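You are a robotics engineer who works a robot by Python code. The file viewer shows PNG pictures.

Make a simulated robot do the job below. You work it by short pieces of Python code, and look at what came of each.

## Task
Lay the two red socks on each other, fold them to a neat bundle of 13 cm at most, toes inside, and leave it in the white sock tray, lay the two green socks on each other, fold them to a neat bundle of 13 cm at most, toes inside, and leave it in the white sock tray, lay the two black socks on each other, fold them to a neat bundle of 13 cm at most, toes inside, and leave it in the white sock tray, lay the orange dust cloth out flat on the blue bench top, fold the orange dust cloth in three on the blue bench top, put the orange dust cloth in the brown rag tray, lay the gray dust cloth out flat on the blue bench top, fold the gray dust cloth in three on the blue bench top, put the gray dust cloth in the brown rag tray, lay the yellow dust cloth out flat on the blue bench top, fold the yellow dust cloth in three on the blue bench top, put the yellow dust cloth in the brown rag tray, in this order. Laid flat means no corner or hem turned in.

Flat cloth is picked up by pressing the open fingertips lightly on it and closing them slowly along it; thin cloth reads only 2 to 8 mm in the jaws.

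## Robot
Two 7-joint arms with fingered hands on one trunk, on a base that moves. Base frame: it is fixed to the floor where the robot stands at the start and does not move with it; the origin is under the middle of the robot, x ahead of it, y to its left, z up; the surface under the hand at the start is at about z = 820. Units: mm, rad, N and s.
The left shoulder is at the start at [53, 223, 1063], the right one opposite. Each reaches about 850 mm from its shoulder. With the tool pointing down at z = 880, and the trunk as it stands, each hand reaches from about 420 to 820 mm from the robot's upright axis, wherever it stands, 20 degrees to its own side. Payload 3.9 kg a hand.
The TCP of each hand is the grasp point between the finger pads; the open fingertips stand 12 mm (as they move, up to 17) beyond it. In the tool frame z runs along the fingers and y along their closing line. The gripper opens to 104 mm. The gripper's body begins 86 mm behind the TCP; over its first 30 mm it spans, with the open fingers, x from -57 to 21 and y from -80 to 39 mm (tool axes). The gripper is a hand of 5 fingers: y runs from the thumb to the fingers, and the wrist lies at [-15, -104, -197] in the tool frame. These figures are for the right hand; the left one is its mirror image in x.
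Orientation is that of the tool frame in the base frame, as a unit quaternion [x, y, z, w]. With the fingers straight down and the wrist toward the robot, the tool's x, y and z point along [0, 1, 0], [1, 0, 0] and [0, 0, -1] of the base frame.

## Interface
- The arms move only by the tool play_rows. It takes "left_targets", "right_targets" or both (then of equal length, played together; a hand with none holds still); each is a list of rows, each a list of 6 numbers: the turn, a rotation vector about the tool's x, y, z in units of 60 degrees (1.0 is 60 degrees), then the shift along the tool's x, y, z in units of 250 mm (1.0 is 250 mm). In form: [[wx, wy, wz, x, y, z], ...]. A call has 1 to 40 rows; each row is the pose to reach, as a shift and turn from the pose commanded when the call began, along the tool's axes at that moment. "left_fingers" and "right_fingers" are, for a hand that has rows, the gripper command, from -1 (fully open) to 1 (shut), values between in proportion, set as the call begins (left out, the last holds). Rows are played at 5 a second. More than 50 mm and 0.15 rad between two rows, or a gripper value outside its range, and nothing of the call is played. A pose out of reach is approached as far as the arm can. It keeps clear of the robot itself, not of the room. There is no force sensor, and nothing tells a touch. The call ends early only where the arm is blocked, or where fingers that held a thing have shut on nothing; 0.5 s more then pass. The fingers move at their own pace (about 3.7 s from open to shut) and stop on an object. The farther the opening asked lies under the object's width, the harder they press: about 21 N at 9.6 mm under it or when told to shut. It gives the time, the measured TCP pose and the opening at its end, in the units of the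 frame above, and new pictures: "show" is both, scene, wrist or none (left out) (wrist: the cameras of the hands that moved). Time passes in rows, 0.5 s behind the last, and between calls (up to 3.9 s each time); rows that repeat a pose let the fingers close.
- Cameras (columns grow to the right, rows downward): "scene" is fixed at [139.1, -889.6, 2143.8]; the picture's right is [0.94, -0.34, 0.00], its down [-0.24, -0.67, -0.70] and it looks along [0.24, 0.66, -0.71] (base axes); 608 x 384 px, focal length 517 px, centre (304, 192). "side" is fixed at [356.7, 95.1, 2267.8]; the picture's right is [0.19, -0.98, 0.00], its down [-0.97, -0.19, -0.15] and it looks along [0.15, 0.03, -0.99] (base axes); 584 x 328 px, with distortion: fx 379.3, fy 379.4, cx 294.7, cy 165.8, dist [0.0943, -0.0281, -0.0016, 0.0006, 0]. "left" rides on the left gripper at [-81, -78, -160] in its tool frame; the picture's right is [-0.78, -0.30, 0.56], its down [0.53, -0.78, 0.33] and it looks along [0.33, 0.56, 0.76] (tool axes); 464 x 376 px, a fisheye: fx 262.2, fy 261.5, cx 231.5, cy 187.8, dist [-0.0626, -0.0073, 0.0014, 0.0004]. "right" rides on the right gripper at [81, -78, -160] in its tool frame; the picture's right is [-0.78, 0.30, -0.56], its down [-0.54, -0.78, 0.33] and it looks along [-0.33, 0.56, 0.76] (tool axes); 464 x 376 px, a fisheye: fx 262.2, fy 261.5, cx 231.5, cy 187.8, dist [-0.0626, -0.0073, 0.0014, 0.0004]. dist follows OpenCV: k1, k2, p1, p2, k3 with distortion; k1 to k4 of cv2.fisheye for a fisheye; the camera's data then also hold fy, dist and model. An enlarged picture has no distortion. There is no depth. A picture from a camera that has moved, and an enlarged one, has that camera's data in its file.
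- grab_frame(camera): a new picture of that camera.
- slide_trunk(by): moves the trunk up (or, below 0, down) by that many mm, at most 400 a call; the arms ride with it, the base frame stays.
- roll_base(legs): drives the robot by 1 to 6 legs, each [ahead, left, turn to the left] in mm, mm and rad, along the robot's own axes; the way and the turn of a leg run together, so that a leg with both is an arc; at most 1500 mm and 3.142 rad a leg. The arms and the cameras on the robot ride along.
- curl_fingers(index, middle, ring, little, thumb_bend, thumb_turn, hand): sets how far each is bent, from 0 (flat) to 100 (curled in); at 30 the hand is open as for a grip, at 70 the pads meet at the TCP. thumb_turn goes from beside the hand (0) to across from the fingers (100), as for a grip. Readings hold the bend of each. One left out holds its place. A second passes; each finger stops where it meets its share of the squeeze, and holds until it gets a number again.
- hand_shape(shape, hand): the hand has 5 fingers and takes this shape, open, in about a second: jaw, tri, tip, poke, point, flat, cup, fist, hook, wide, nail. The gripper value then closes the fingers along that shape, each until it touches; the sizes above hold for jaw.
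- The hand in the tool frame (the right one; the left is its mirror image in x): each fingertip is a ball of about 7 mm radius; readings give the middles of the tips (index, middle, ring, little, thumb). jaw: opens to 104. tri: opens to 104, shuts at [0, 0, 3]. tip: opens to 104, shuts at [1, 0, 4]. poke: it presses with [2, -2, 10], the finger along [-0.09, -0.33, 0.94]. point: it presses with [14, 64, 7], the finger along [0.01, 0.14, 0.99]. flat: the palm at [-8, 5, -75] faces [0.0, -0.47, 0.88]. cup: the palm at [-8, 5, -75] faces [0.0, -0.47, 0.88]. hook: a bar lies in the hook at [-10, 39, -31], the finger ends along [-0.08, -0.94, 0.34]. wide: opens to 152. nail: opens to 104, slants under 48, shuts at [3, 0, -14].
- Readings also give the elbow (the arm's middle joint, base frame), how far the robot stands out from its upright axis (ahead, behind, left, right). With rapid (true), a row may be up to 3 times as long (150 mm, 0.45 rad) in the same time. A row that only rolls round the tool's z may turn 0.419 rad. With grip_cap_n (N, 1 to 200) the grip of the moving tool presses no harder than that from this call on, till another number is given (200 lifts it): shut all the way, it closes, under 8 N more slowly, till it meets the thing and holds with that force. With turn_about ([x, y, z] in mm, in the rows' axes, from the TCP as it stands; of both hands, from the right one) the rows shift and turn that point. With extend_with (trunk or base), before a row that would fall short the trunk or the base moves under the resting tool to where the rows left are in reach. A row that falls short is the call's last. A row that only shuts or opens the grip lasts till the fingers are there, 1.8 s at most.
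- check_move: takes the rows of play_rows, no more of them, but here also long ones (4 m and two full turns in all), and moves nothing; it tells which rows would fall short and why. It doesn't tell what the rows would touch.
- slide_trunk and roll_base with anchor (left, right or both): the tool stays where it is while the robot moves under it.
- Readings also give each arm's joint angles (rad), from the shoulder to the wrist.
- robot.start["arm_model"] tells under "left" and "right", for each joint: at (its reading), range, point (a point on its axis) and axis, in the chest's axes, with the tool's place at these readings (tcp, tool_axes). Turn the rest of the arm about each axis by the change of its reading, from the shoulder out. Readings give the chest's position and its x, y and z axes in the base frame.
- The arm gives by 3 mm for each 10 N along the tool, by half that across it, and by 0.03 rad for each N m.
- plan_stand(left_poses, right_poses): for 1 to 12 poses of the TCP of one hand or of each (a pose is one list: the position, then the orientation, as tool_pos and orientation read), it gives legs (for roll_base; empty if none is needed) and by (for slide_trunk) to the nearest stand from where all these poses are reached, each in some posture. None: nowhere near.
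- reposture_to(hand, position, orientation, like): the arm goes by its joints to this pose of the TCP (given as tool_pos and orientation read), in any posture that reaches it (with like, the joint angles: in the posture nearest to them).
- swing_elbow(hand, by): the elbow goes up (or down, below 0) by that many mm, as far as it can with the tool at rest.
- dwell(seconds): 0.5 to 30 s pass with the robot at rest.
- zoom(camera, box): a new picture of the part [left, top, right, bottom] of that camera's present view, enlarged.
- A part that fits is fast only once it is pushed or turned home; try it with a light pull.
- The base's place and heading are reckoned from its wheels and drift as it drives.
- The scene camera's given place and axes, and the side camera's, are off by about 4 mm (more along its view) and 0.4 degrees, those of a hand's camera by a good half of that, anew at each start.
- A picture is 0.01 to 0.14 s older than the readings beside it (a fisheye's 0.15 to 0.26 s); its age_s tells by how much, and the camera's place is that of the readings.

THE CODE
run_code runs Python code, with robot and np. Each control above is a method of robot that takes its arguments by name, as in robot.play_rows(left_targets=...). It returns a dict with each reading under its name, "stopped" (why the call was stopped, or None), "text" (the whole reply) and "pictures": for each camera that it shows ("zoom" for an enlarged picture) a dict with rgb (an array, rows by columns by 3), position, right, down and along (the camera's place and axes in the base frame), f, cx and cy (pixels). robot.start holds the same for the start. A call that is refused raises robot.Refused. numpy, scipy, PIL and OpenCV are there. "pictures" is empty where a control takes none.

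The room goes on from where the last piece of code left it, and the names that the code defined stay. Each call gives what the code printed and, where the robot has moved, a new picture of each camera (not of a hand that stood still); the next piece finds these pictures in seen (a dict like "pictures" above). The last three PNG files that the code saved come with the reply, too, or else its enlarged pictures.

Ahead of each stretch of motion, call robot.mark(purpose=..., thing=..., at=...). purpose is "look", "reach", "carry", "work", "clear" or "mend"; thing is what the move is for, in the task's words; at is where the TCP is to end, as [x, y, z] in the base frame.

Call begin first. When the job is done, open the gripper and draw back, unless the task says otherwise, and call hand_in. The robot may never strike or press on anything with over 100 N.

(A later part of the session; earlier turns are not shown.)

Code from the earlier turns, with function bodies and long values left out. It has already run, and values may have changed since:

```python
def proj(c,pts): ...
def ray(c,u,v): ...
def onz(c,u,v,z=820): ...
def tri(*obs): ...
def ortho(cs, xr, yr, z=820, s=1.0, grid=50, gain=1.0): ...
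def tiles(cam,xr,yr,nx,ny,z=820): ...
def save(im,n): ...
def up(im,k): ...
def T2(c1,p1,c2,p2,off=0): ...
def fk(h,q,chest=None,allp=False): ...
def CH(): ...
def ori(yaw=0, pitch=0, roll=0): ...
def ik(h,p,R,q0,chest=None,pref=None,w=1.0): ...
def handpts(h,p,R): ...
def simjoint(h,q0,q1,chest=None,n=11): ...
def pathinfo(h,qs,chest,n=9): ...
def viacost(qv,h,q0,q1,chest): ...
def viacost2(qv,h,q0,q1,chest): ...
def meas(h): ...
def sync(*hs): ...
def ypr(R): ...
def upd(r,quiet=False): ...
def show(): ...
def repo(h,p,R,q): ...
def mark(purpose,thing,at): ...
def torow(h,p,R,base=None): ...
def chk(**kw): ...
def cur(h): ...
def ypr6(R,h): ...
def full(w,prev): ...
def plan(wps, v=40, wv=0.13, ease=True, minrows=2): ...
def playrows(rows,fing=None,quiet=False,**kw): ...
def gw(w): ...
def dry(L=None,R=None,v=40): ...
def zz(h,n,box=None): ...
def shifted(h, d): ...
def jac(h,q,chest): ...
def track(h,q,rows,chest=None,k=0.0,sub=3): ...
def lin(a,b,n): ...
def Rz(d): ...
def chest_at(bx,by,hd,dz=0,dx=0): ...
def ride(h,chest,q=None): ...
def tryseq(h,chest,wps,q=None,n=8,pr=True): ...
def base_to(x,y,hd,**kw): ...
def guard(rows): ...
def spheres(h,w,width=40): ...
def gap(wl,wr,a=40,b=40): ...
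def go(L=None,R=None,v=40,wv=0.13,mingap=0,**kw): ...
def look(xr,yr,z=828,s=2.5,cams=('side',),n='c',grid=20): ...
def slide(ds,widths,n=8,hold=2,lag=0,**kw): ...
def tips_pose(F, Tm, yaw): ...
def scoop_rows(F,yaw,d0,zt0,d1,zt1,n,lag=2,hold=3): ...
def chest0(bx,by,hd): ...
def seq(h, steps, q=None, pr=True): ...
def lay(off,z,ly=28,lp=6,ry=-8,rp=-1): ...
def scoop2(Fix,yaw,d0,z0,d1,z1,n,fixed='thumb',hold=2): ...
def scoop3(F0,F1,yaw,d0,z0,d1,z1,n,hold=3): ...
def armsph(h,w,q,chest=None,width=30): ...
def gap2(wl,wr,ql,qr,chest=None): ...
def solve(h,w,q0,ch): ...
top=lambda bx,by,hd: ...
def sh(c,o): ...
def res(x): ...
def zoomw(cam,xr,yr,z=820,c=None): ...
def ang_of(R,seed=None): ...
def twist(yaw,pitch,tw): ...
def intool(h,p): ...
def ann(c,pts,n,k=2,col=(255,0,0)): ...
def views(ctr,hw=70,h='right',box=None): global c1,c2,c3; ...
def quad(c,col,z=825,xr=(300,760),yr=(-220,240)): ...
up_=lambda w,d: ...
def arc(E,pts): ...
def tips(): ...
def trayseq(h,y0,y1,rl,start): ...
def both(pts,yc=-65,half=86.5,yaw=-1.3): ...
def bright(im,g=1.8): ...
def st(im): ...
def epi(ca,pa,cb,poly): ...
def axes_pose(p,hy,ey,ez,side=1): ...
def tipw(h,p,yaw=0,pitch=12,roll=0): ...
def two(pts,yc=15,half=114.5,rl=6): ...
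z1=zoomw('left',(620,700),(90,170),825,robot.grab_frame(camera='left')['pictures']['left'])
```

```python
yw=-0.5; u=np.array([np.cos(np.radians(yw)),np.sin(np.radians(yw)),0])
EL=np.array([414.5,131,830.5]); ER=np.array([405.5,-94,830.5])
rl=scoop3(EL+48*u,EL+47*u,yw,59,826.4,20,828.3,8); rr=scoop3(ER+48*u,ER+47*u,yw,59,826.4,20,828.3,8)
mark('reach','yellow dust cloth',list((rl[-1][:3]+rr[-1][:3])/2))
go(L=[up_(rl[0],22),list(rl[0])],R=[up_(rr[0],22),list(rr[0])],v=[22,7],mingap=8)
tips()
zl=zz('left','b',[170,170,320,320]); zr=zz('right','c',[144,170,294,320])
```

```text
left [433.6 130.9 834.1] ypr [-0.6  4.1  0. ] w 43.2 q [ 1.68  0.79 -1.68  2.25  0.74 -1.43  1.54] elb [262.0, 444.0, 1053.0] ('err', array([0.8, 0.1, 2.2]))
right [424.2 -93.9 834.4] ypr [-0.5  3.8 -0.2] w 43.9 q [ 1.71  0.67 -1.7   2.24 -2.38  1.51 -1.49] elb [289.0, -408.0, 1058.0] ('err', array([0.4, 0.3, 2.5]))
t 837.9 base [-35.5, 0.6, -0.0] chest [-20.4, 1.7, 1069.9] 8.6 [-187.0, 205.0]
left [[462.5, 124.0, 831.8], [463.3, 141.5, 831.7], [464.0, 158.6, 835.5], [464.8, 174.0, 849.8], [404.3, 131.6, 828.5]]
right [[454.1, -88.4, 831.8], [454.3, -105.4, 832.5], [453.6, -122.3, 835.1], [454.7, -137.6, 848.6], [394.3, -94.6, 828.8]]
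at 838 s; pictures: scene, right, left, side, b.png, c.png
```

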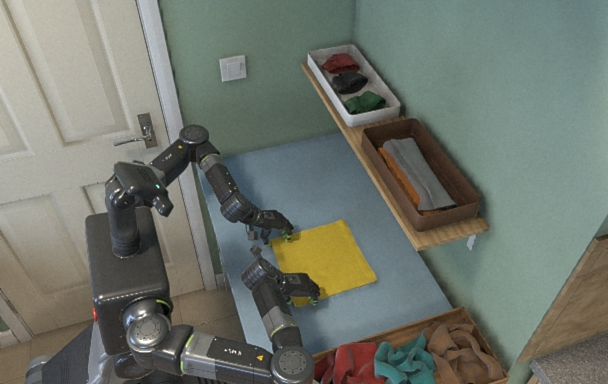

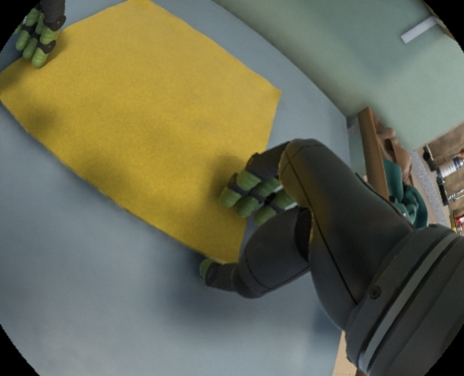

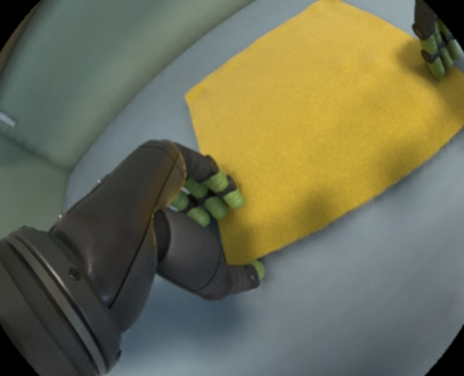

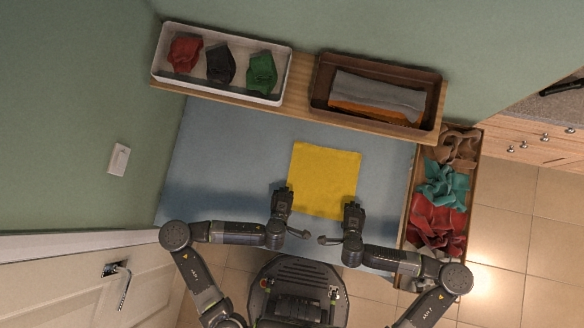

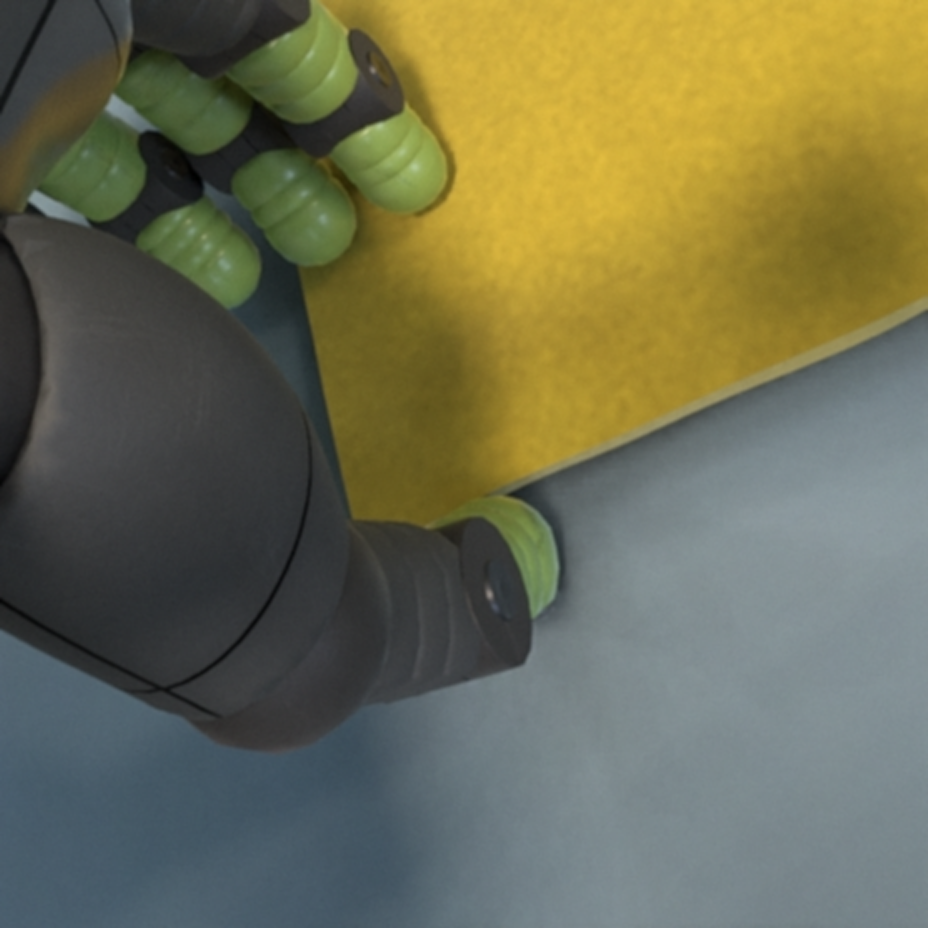

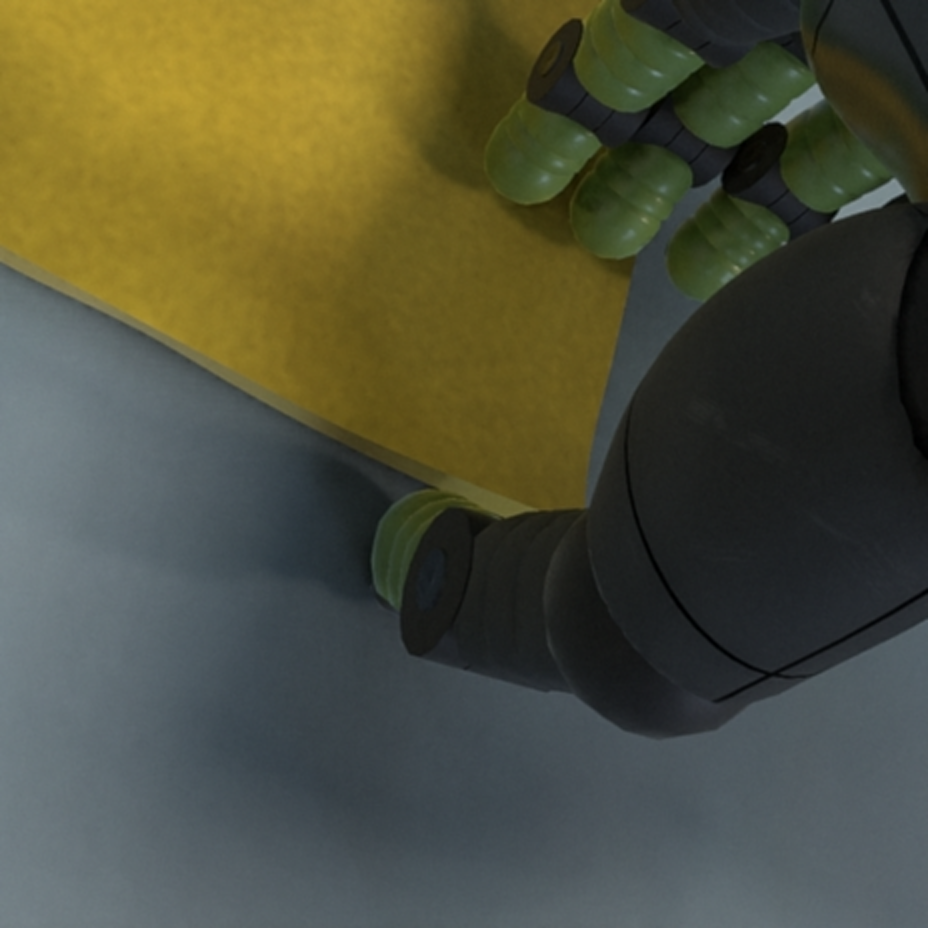

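```python
playrows({'left':rl[1:],'right':rr[1:]},{'left':1,'right':1},True)
mark('work','yellow dust cloth',[533,18,849])
go(L=arc(EL,[(41,853,2)]),R=arc(ER,[(41,853,2)]),v=8,mingap=8)
tips()
zl=zz('left','b',[170,170,320,320]); zr=zz('right','c',[144,170,294,320])
z1=zoomw('scene',(410,490),(-135,-60),845); save(up(st(z1['rgb']),2),'a')
```

```text
left [456.9 130.9 853.5] ypr [-0.5  2.   0.1] w 0.0 q [ 1.72  0.77 -1.62  2.15  0.86 -1.41  1.44] elb [266.0, 439.0, 1063.0] ('err', array([1.4, 0.3, 0.5]))
right [446.8 -94.2 853.3] ypr [-0.6  1.9  0. ] w 0.0 q [ 1.75  0.66 -1.66  2.15 -2.27  1.47 -1.58] elb [289.0, -407.0, 1070.0] ('err', array([0.3, 0.2, 0.3]))
t 842.1 base [-35.4, 0.6, -0.0] chest [-19.2, 1.7, 1069.7] 8.7 [-187.0, 205.0]
left [[461.7, 123.0, 848.5], [462.1, 142.7, 848.4], [457.6, 158.3, 852.0], [458.0, 173.3, 864.5], [446.5, 130.4, 848.6]]
right [[449.7, -87.3, 849.3], [453.0, -105.5, 848.7], [446.7, -121.5, 852.3], [446.2, -136.5, 865.5], [437.3, -95.6, 848.6]]
at 842 s; pictures: scene, right, left, side, b.png, c.png, a.png
```

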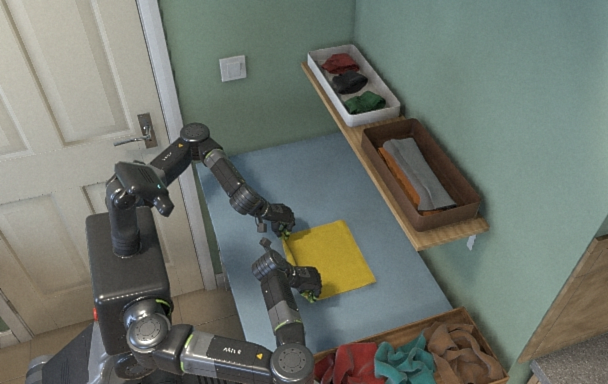

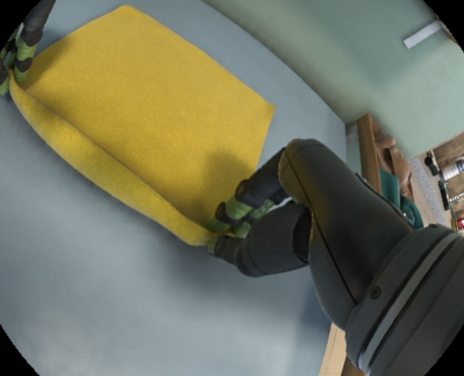

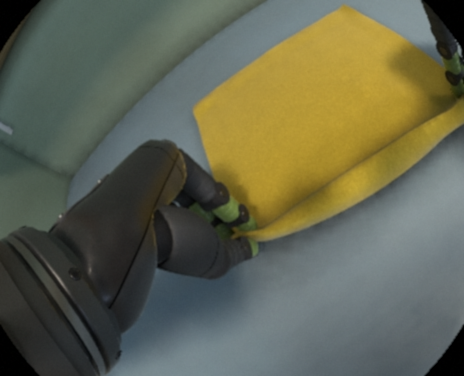

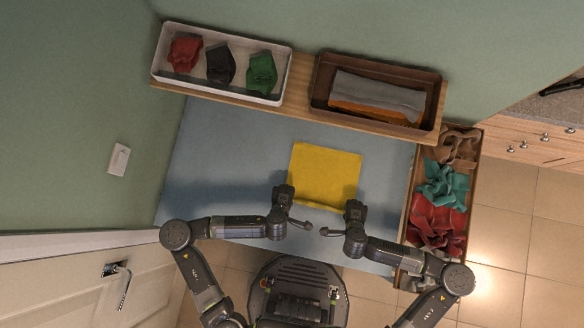

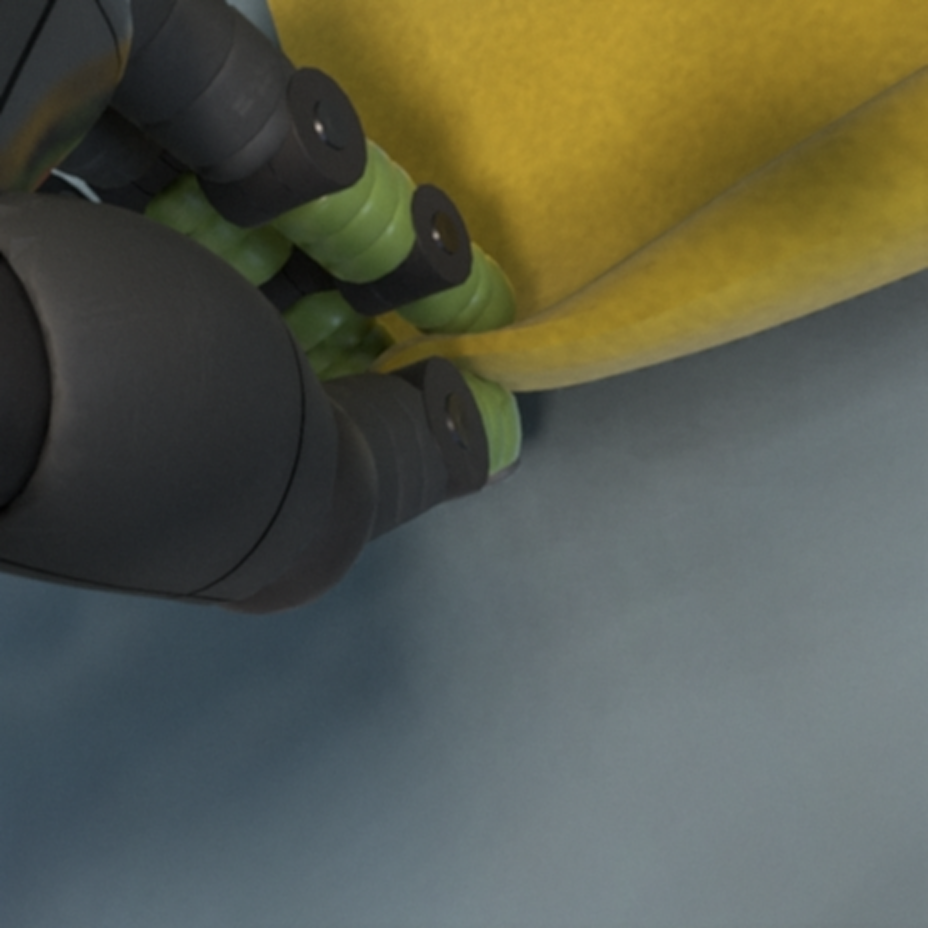

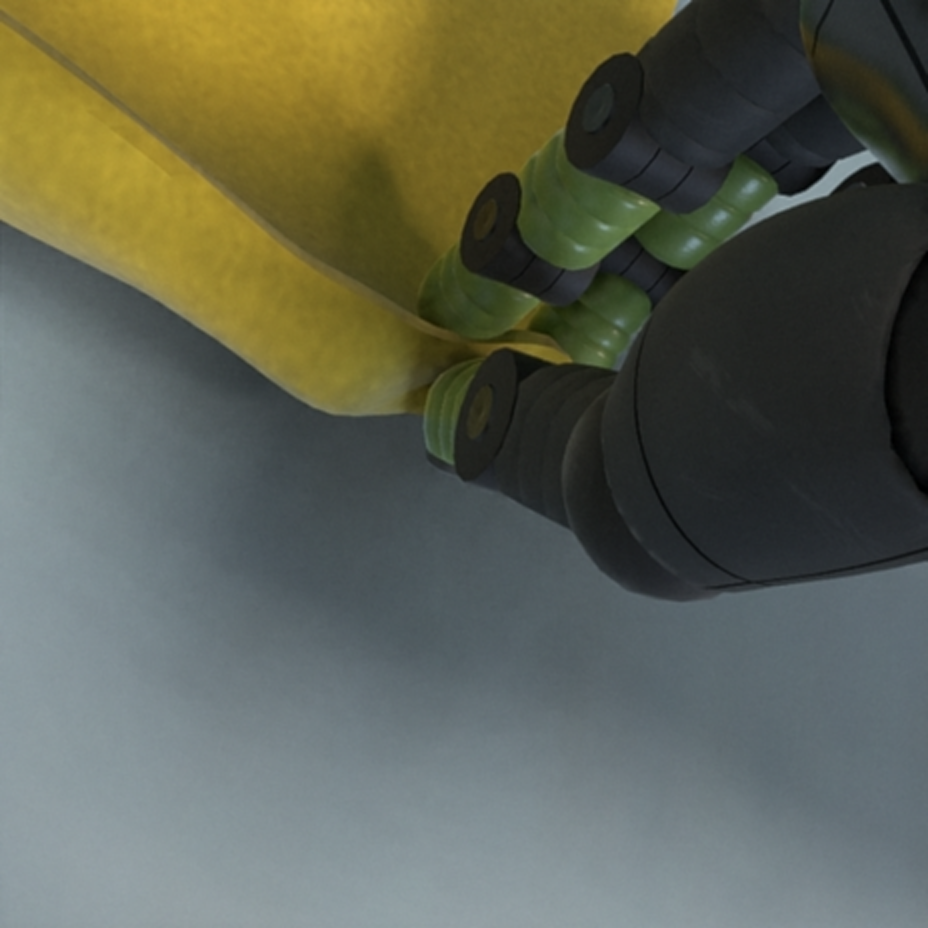

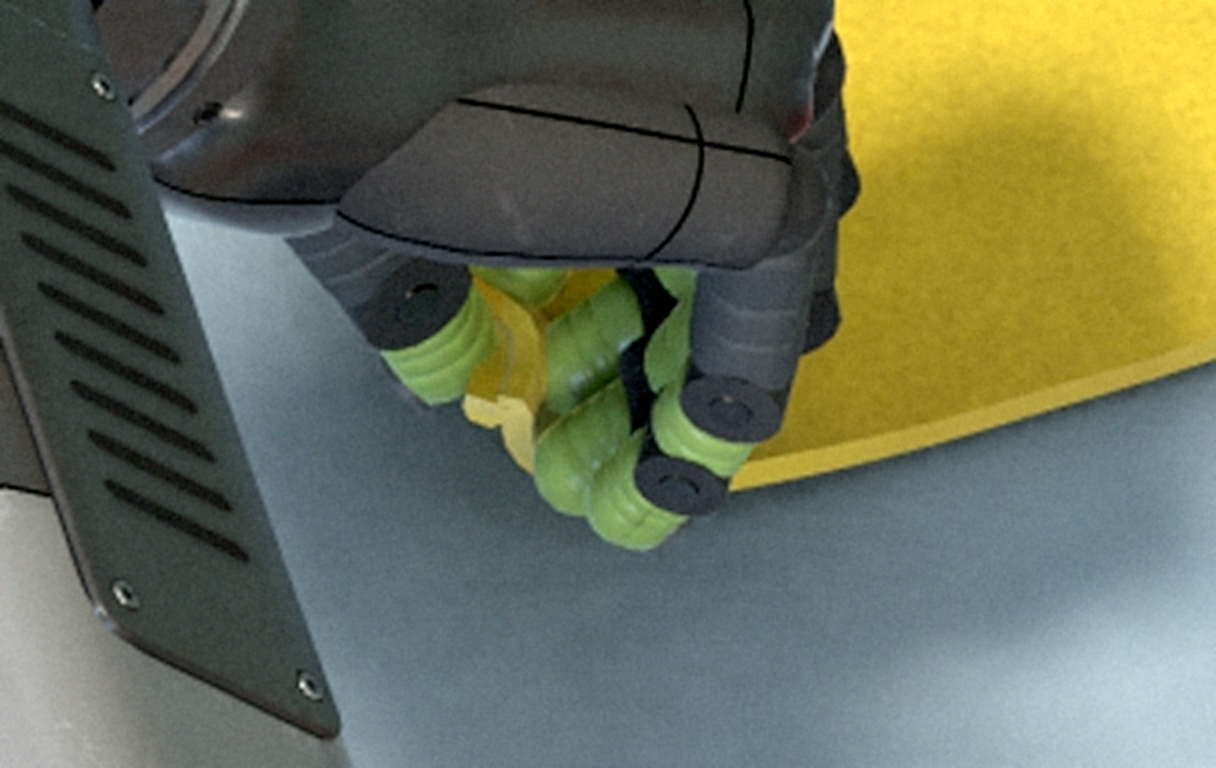

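```python
pts=[(54,874,-6),(80,883,-16),(106,871,-27),(117,851,-35)]
go(L=arc(EL,pts),R=arc(ER,pts),v=[12,12,11,8],mingap=8)
look((440,700),(-150,180),z=830,s=2.4,cams=('side','scene'),n='a');
z1=zoomw('scene',(470,570),(-135,-60),845); save(up(st(z1['rgb']),2),'b')
zl=zz('left','c',[170,120,400,350]);
```

```text
left [533.  129.9 851.3] ypr [ -0.4 -34.7  -0.3] w 0.0 q [ 1.74  0.42 -1.57  1.19  1.56 -1.56  0.76] elb [325.0, 341.0, 1069.0] ('err', array([ 1.5, -0.1,  0.3]))
right [523.  -95.2 851.2] ypr [ -0.6 -34.7  -0.2] w 0.0 q [ 1.74  0.38 -1.55  1.23 -1.6   1.57 -2.28] elb [331.0, -324.0, 1068.0] ('err', array([ 0.5, -0.2,  0.2]))
t 845.0 base [-35.5, 0.6, -0.0] chest [-17.6, 1.7, 1068.5] 8.8 [-187.0, 205.0]
at 845 s; pictures: scene, right, left, side, a.png, b.png, c.png
```

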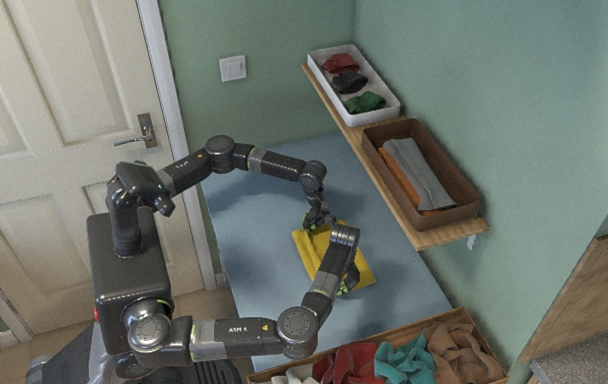

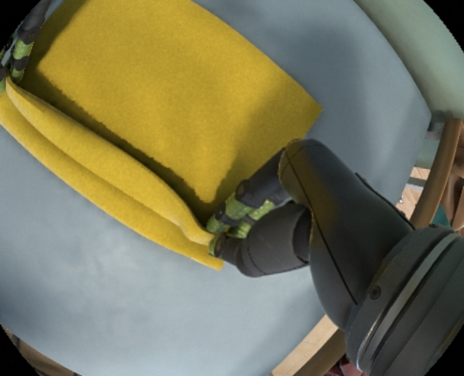

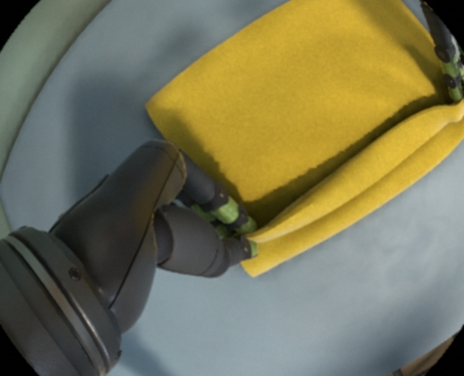

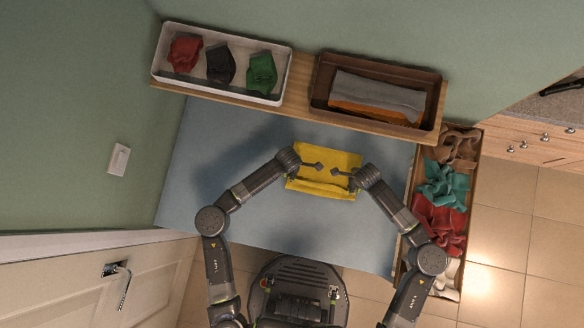

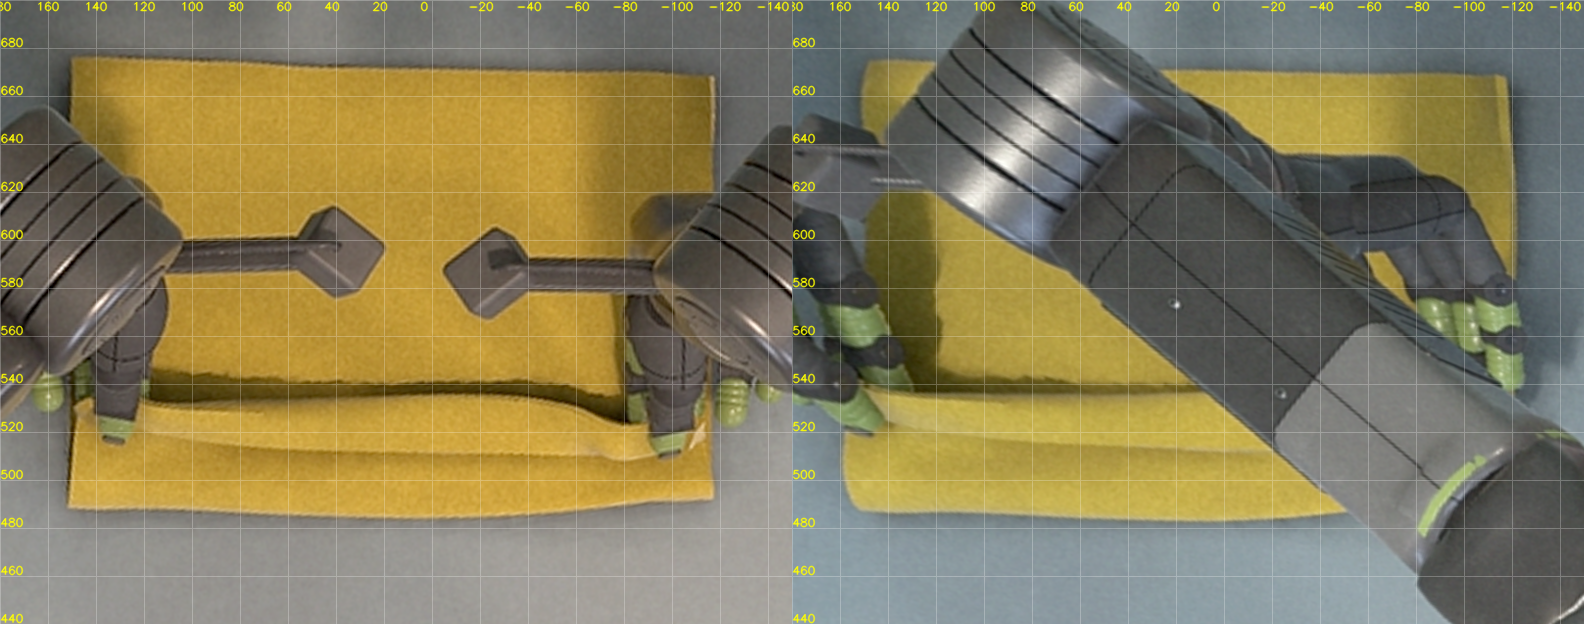

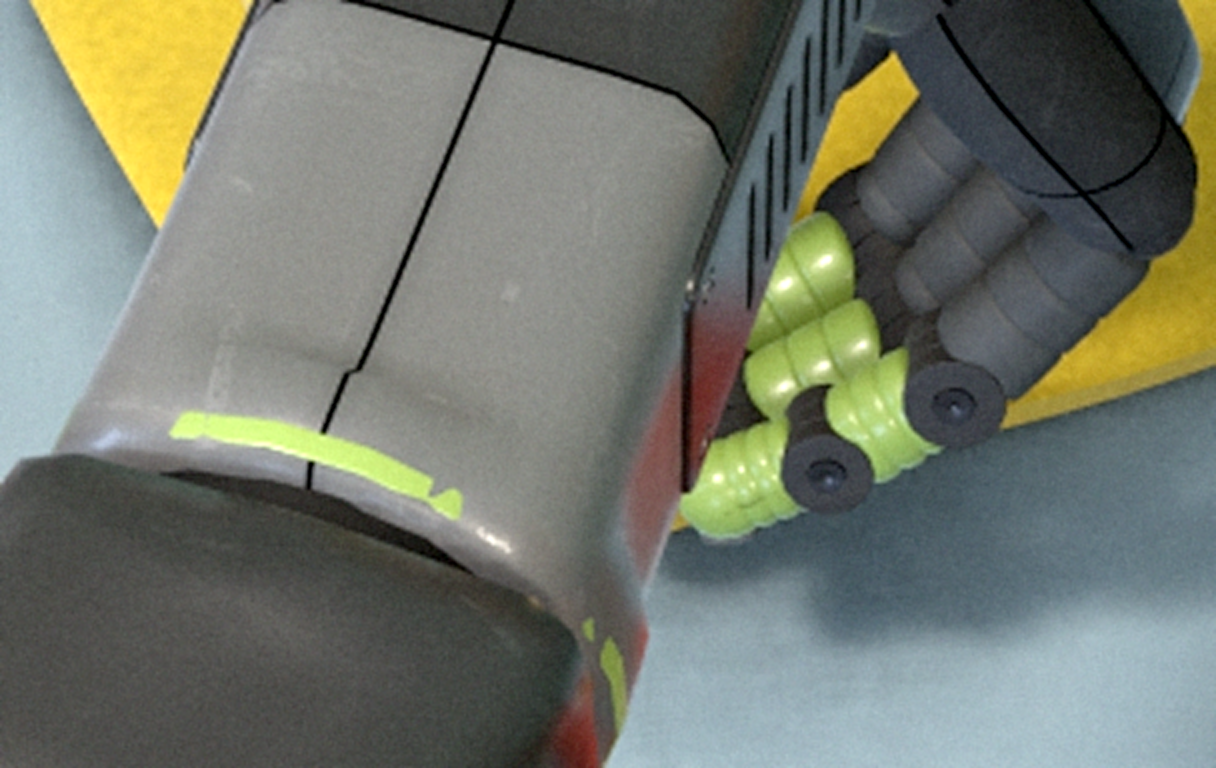

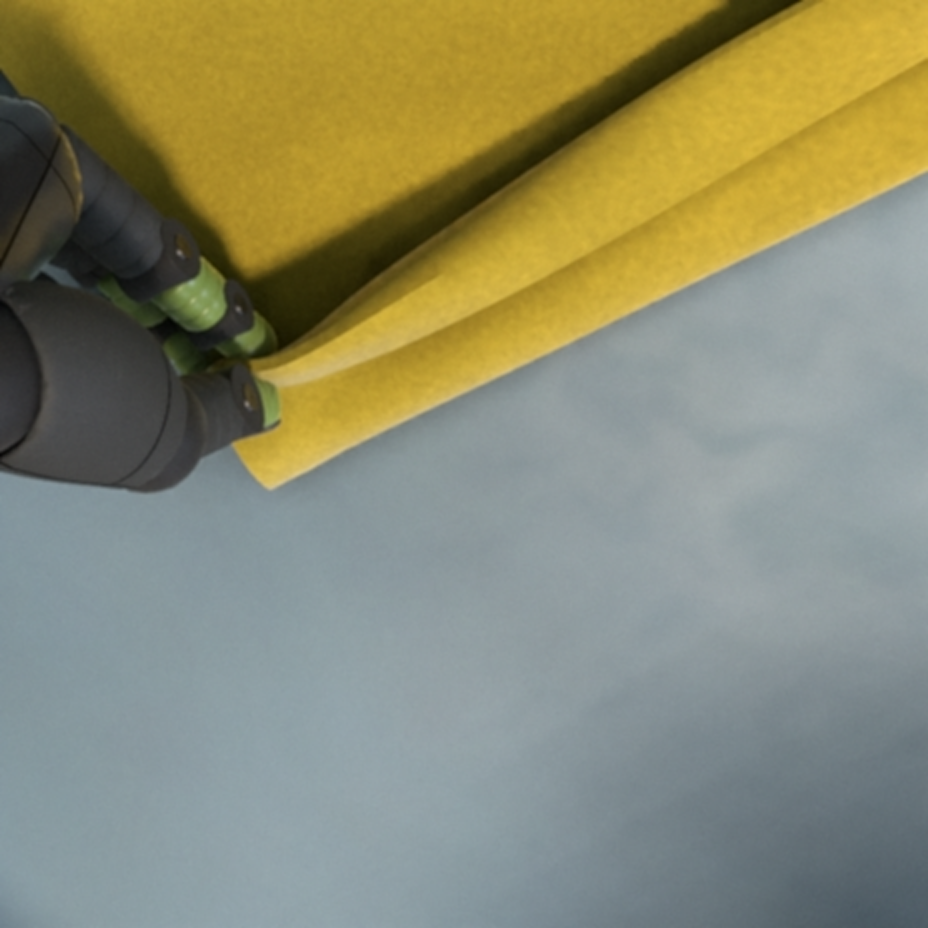

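```python
sL,sR=127,116
go(L=arc(EL,[(sL,845,-35)]),R=arc(ER,[(sR,845,-35)]),v=5,mingap=8,quiet=True)
mark('clear','yellow dust cloth',[600,18,880])
rel=[(12,849,-35),(30,853,-35),(47,863,-33)]
go(L=arc(EL,[(sL+a,b,c) for a,b,c in rel]),R=arc(ER,[(sR+a,b,c) for a,b,c in rel]),v=[3,4.5,7],wl=28,wr=28,mingap=8,quiet=True)
go(L=[[640,134,890,yw,-14,0],[662,134,885,yw,-3,0]],R=[[635,-98,890,yw,-14,0],[655,-98,885,yw,-3,0]],v=16,wl=43,wr=43,mingap=8)
look((440,720),(-150,180),z=828,s=2.4,cams=('side','scene'),n='a');
look((440,720),(-150,180),z=825,s=2.4,cams=('left','right'),n='b');
```

```text
GUARD [('left', 'shelf', array([ 607.,  147., 1101.])), ('left', 'shelf', array([ 603.,  148., 1107.]))] ('left', 'shelf', array([ 603.,  148., 1107.])) 2
Traceback (most recent call last):
  File "code273", line 6, in <module>
    go(L=[[640,134,890,yw,-14,0],[662,134,885,yw,-3,0]],R=[[635,-98,890,yw,-14,0],[655,-98,885,yw,-3,0]],v=16,wl=43,wr=43,mingap=8)
    ~~^^^^^^^^^^^^^^^^^^^^^^^^^^^^^^^^^^^^^^^^^^^^^^^^^^^^^^^^^^^^^^^^^^^^^^^^^^^^^^^^^^^^^^^^^^^^^^^^^^^^^^^^^^^^^^^^^^^^^^^^^^^^^
  File "code39", line 9, in go
    return _go(L=L,R=R,v=v,wv=wv,**kw)
  File "code28", line 24, in go
    if not force: raise RuntimeError('guard')
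                  ^^^^^^^^^^^^^^^^^^^^^^^^^^^
RuntimeError: guard
at 850 s; pictures: scene, right, left, side
```

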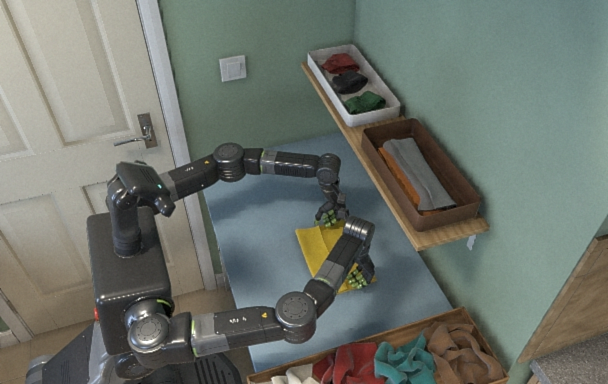

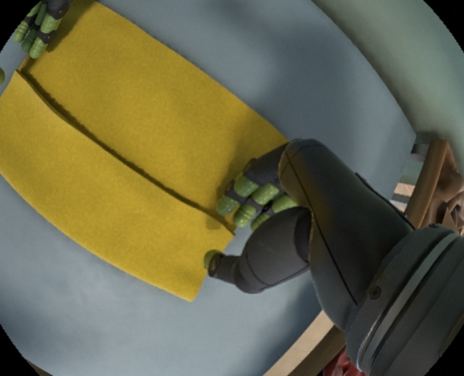

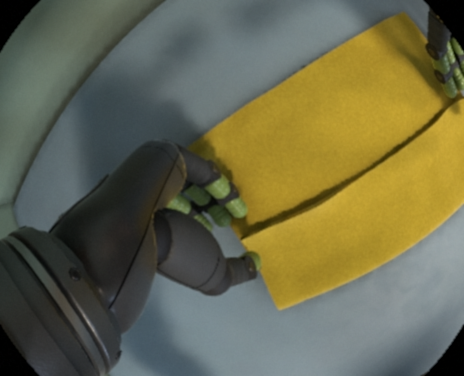

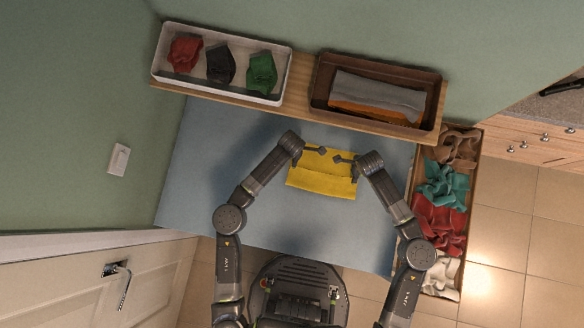

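```python
show()
look((440,720),(-150,180),z=828,s=2.4,cams=('side','scene'),n='a');
look((440,720),(-150,180),z=825,s=2.4,cams=('left','right'),n='b');
```

```text
left [589.4 129.7 863.3] ypr [ -0.4 -32.9  -0. ] w 28.7 q [ 1.75  0.26 -1.54  0.83  1.53 -1.55  0.56] elb [340.0, 290.0, 1074.0] ('err', array([0.9, 0.2, 0.3]))
right [569.3 -95.9 862.9] ypr [ -0.8 -33.   -0.2] w 28.4 q [ 1.76  0.27 -1.55  0.96 -1.61  1.56 -2.44] elb [340.0, -288.0, 1075.0] ('err', array([ 0.8, -0.5, -0.1]))
t 850.0 base [-35.4, 0.6, -0.0] chest [-17.1, 1.6, 1068.5] 8.9 [-187.0, 205.0]
at 850 s; pictures: a.png, b.png
```

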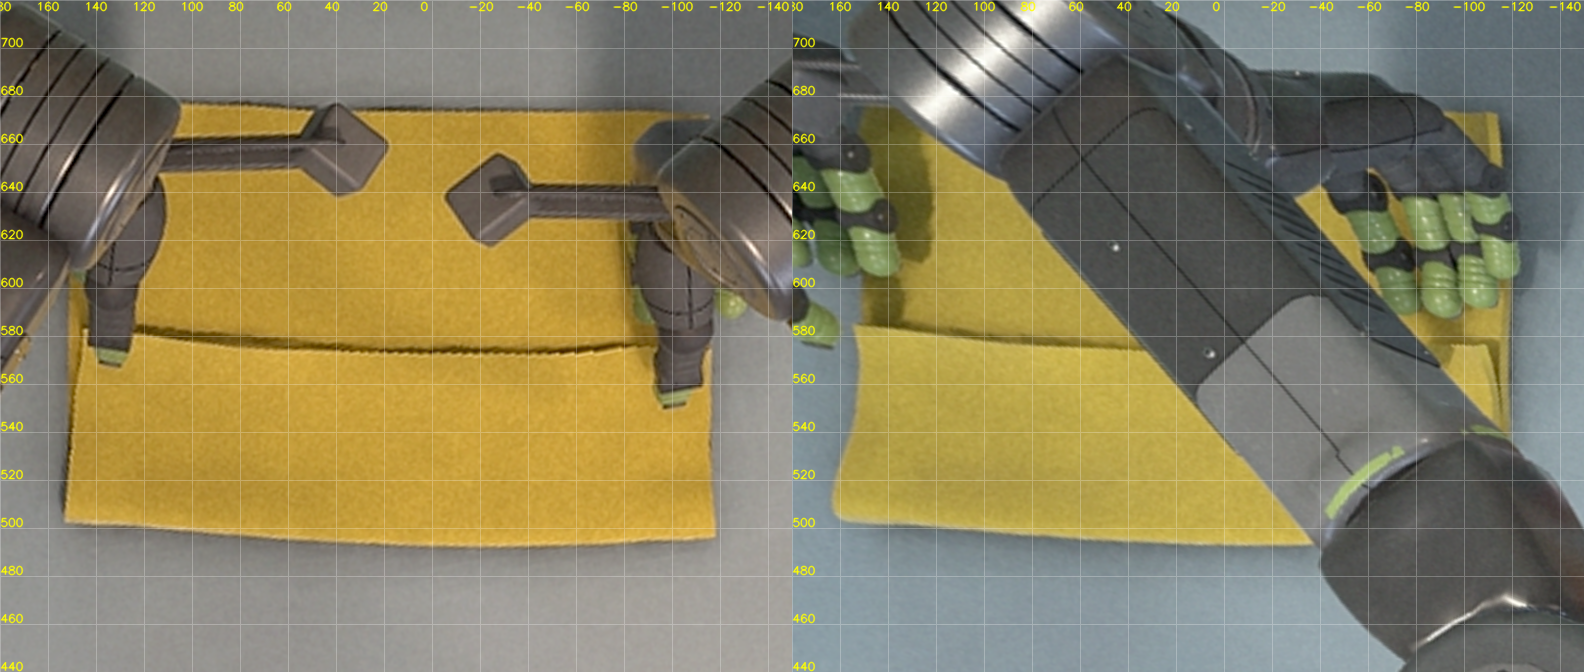

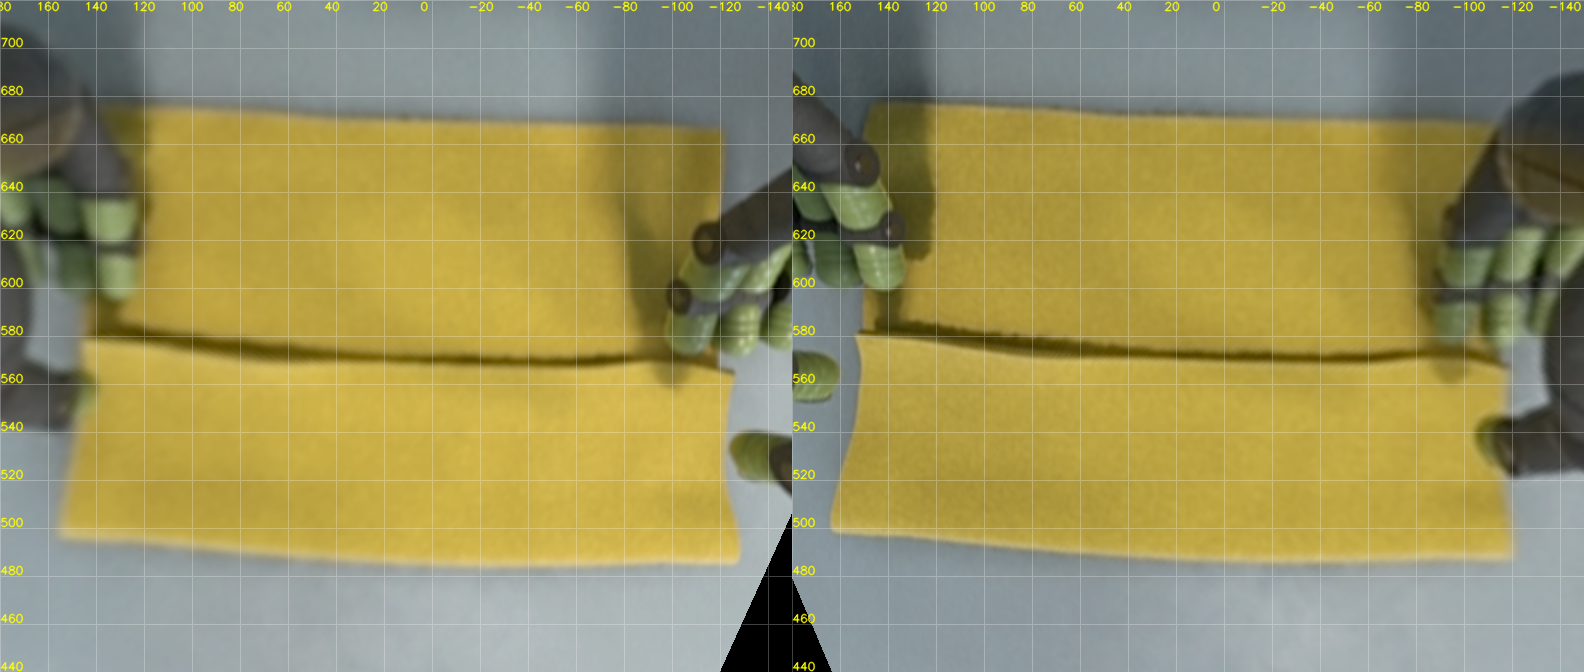

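```python
yw=-1.5; u=np.array([np.cos(np.radians(yw)),np.sin(np.radians(yw)),0])
FL=np.array([677.5,129,829]); FR=np.array([670.5,-96,829])
rl=scoop2(FL-46*u,yw,57,826.8,20,828.2,8,hold=3); rr=scoop2(FR-46*u,yw,57,826.8,20,828.2,8,hold=3)
mark('reach','yellow dust cloth',list((rl[-1][:3]+rr[-1][:3])/2))
go(L=[[632,130,868,yw,-14,0],up_(rl[0],20),list(rl[0])],R=[[622,-96,868,yw,-14,0],up_(rr[0],20),list(rr[0])],v=[14,12,6],wl=43,wr=43,mingap=8)
tips()
zl=zz('left','b',[170,150,320,300]); zr=zz('right','c',[144,150,294,300])
```

```text
left [660.6 130.1 833. ] ypr [-1.5 -2.1 -0. ] w 42.2 q [ 1.7   0.41 -1.63  1.16  1.13 -1.06  0.86] elb [326.0, 338.0, 1057.0] ('err', array([0.5, 0.6, 1.6]))
right [653.7 -96.  833.4] ypr [-1.5 -2.1 -0.4] w 42.6 q [ 1.71  0.35 -1.65  1.17 -2.05  1.12 -2.15] elb [333.0, -315.0, 1060.0] ('err', array([ 0.6, -0.5,  2. ]))
t 852.6 base [-35.4, 0.6, -0.0] chest [-18.3, 1.7, 1069.1] 8.8 [-187.0, 205.0]
left [[688.2, 122.8, 828.0], [688.2, 139.9, 828.1], [690.3, 157.3, 832.1], [692.9, 171.7, 844.2], [630.9, 130.3, 830.7]]
right [[681.4, -91.9, 829.4], [682.5, -108.0, 828.1], [681.9, -124.3, 831.6], [683.9, -138.7, 844.3], [624.0, -95.8, 831.8]]
at 853 s; pictures: scene, right, left, side, b.png, c.png
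```

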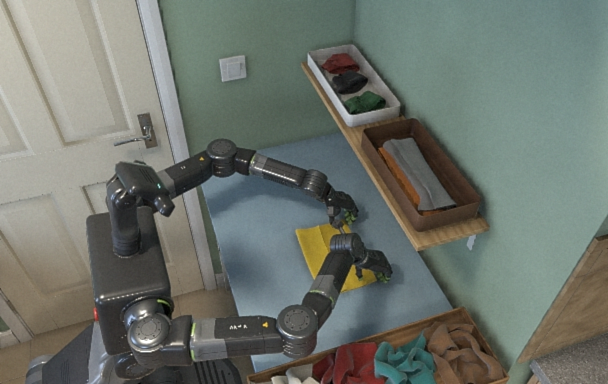

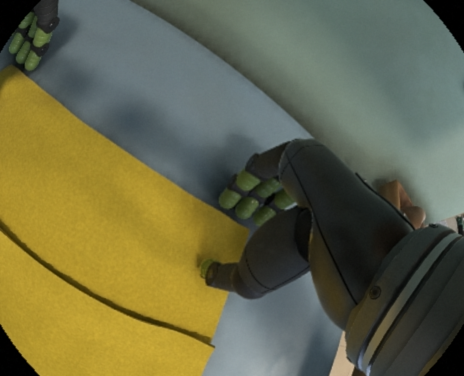

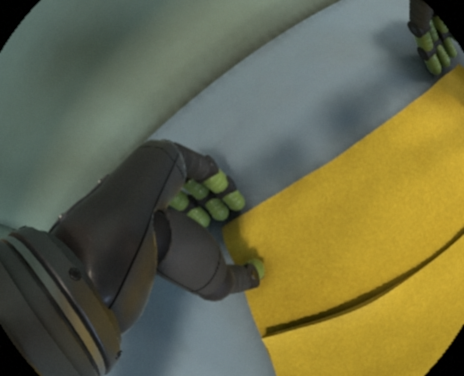

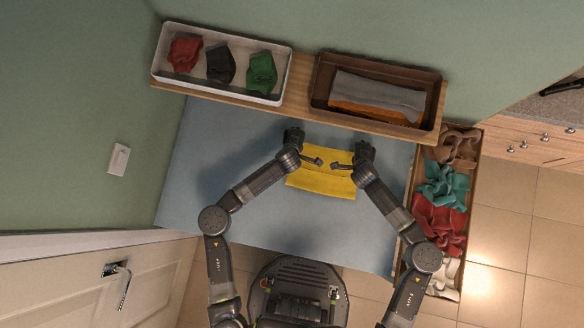

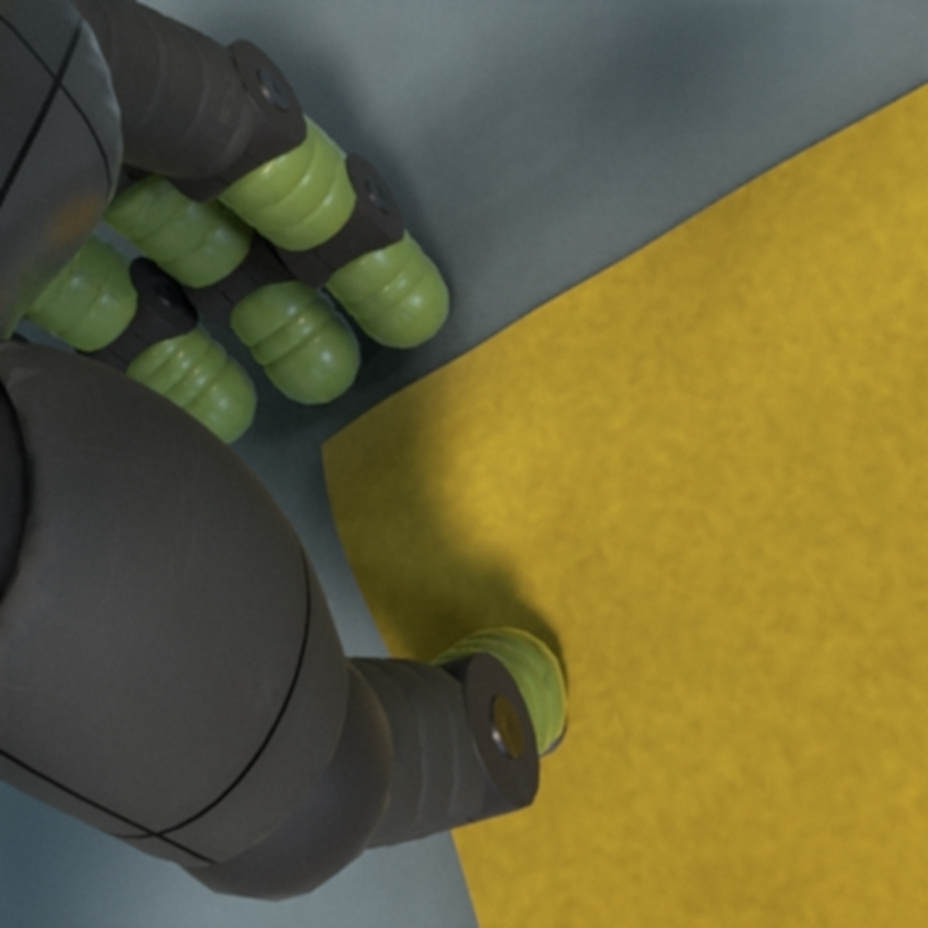

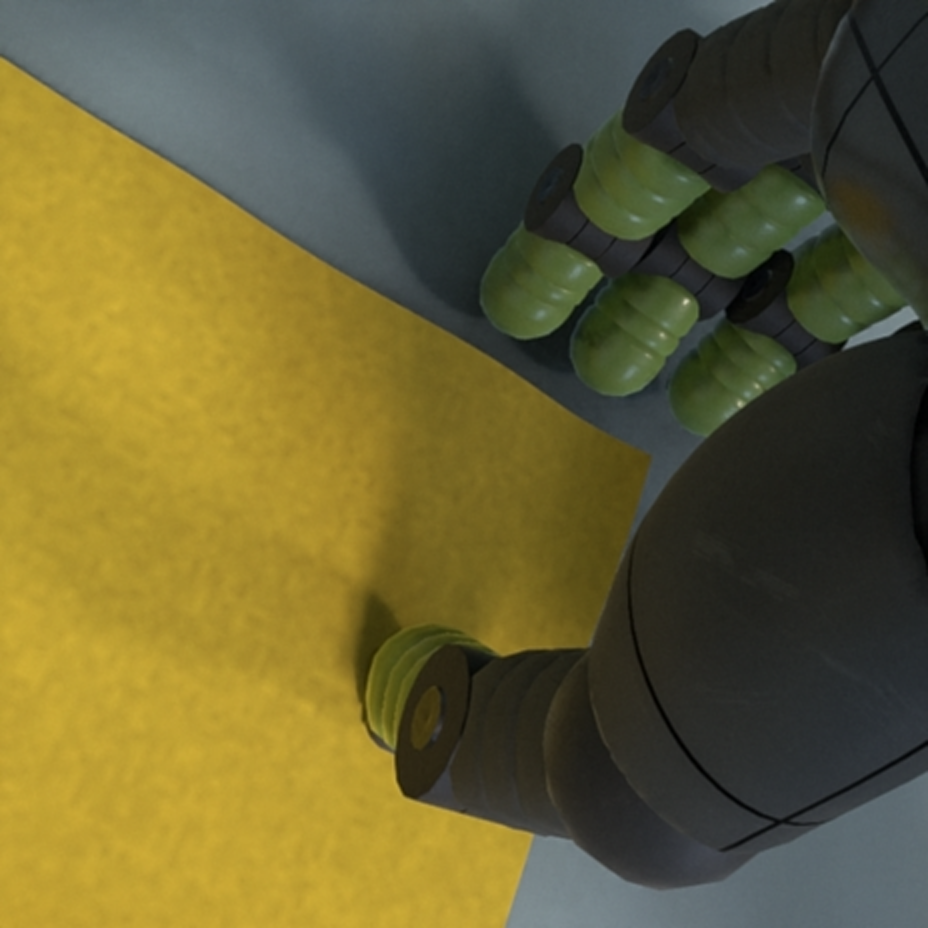

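```python
playrows({'left':rl[1:],'right':rr[1:]},{'left':1,'right':1},True)
mark('work','yellow dust cloth',[548,18,849])
go(L=arc(FL,[(-41,853,1)]),R=arc(FR,[(-41,853,1)]),v=8,mingap=8)
tips()
zl=zz('left','b',[170,150,320,300]); zr=zz('right','c',[144,150,294,300])
```

```text
left [636.8 130.3 853.2] ypr [-1.5  1.  -0.1] w 0.0 q [ 1.74  0.5  -1.65  1.37  1.06 -1.09  0.99] elb [315.0, 365.0, 1069.0] ('err', array([0.3, 0.2, 0.2]))
right [629.8 -95.  853.4] ypr [-1.3  0.8 -0.2] w 0.0 q [ 1.75  0.43 -1.66  1.37 -2.12  1.16 -2.03] elb [325.0, -339.0, 1071.0] ('err', array([ 0.3, -0.1,  0.4]))
t 856.9 base [-35.4, 0.6, -0.0] chest [-17.7, 1.7, 1069.0] 8.8 [-187.0, 205.0]
left [[639.2, 123.4, 849.4], [638.2, 141.2, 849.2], [636.7, 158.8, 853.1], [639.4, 173.1, 864.7], [625.6, 129.9, 848.8]]
right [[637.5, -93.5, 848.5], [634.6, -106.2, 850.1], [628.8, -121.6, 853.0], [630.7, -137.6, 865.8], [620.4, -93.7, 850.0]]
at 857 s; pictures: scene, right, left, side, b.png, c.png
```

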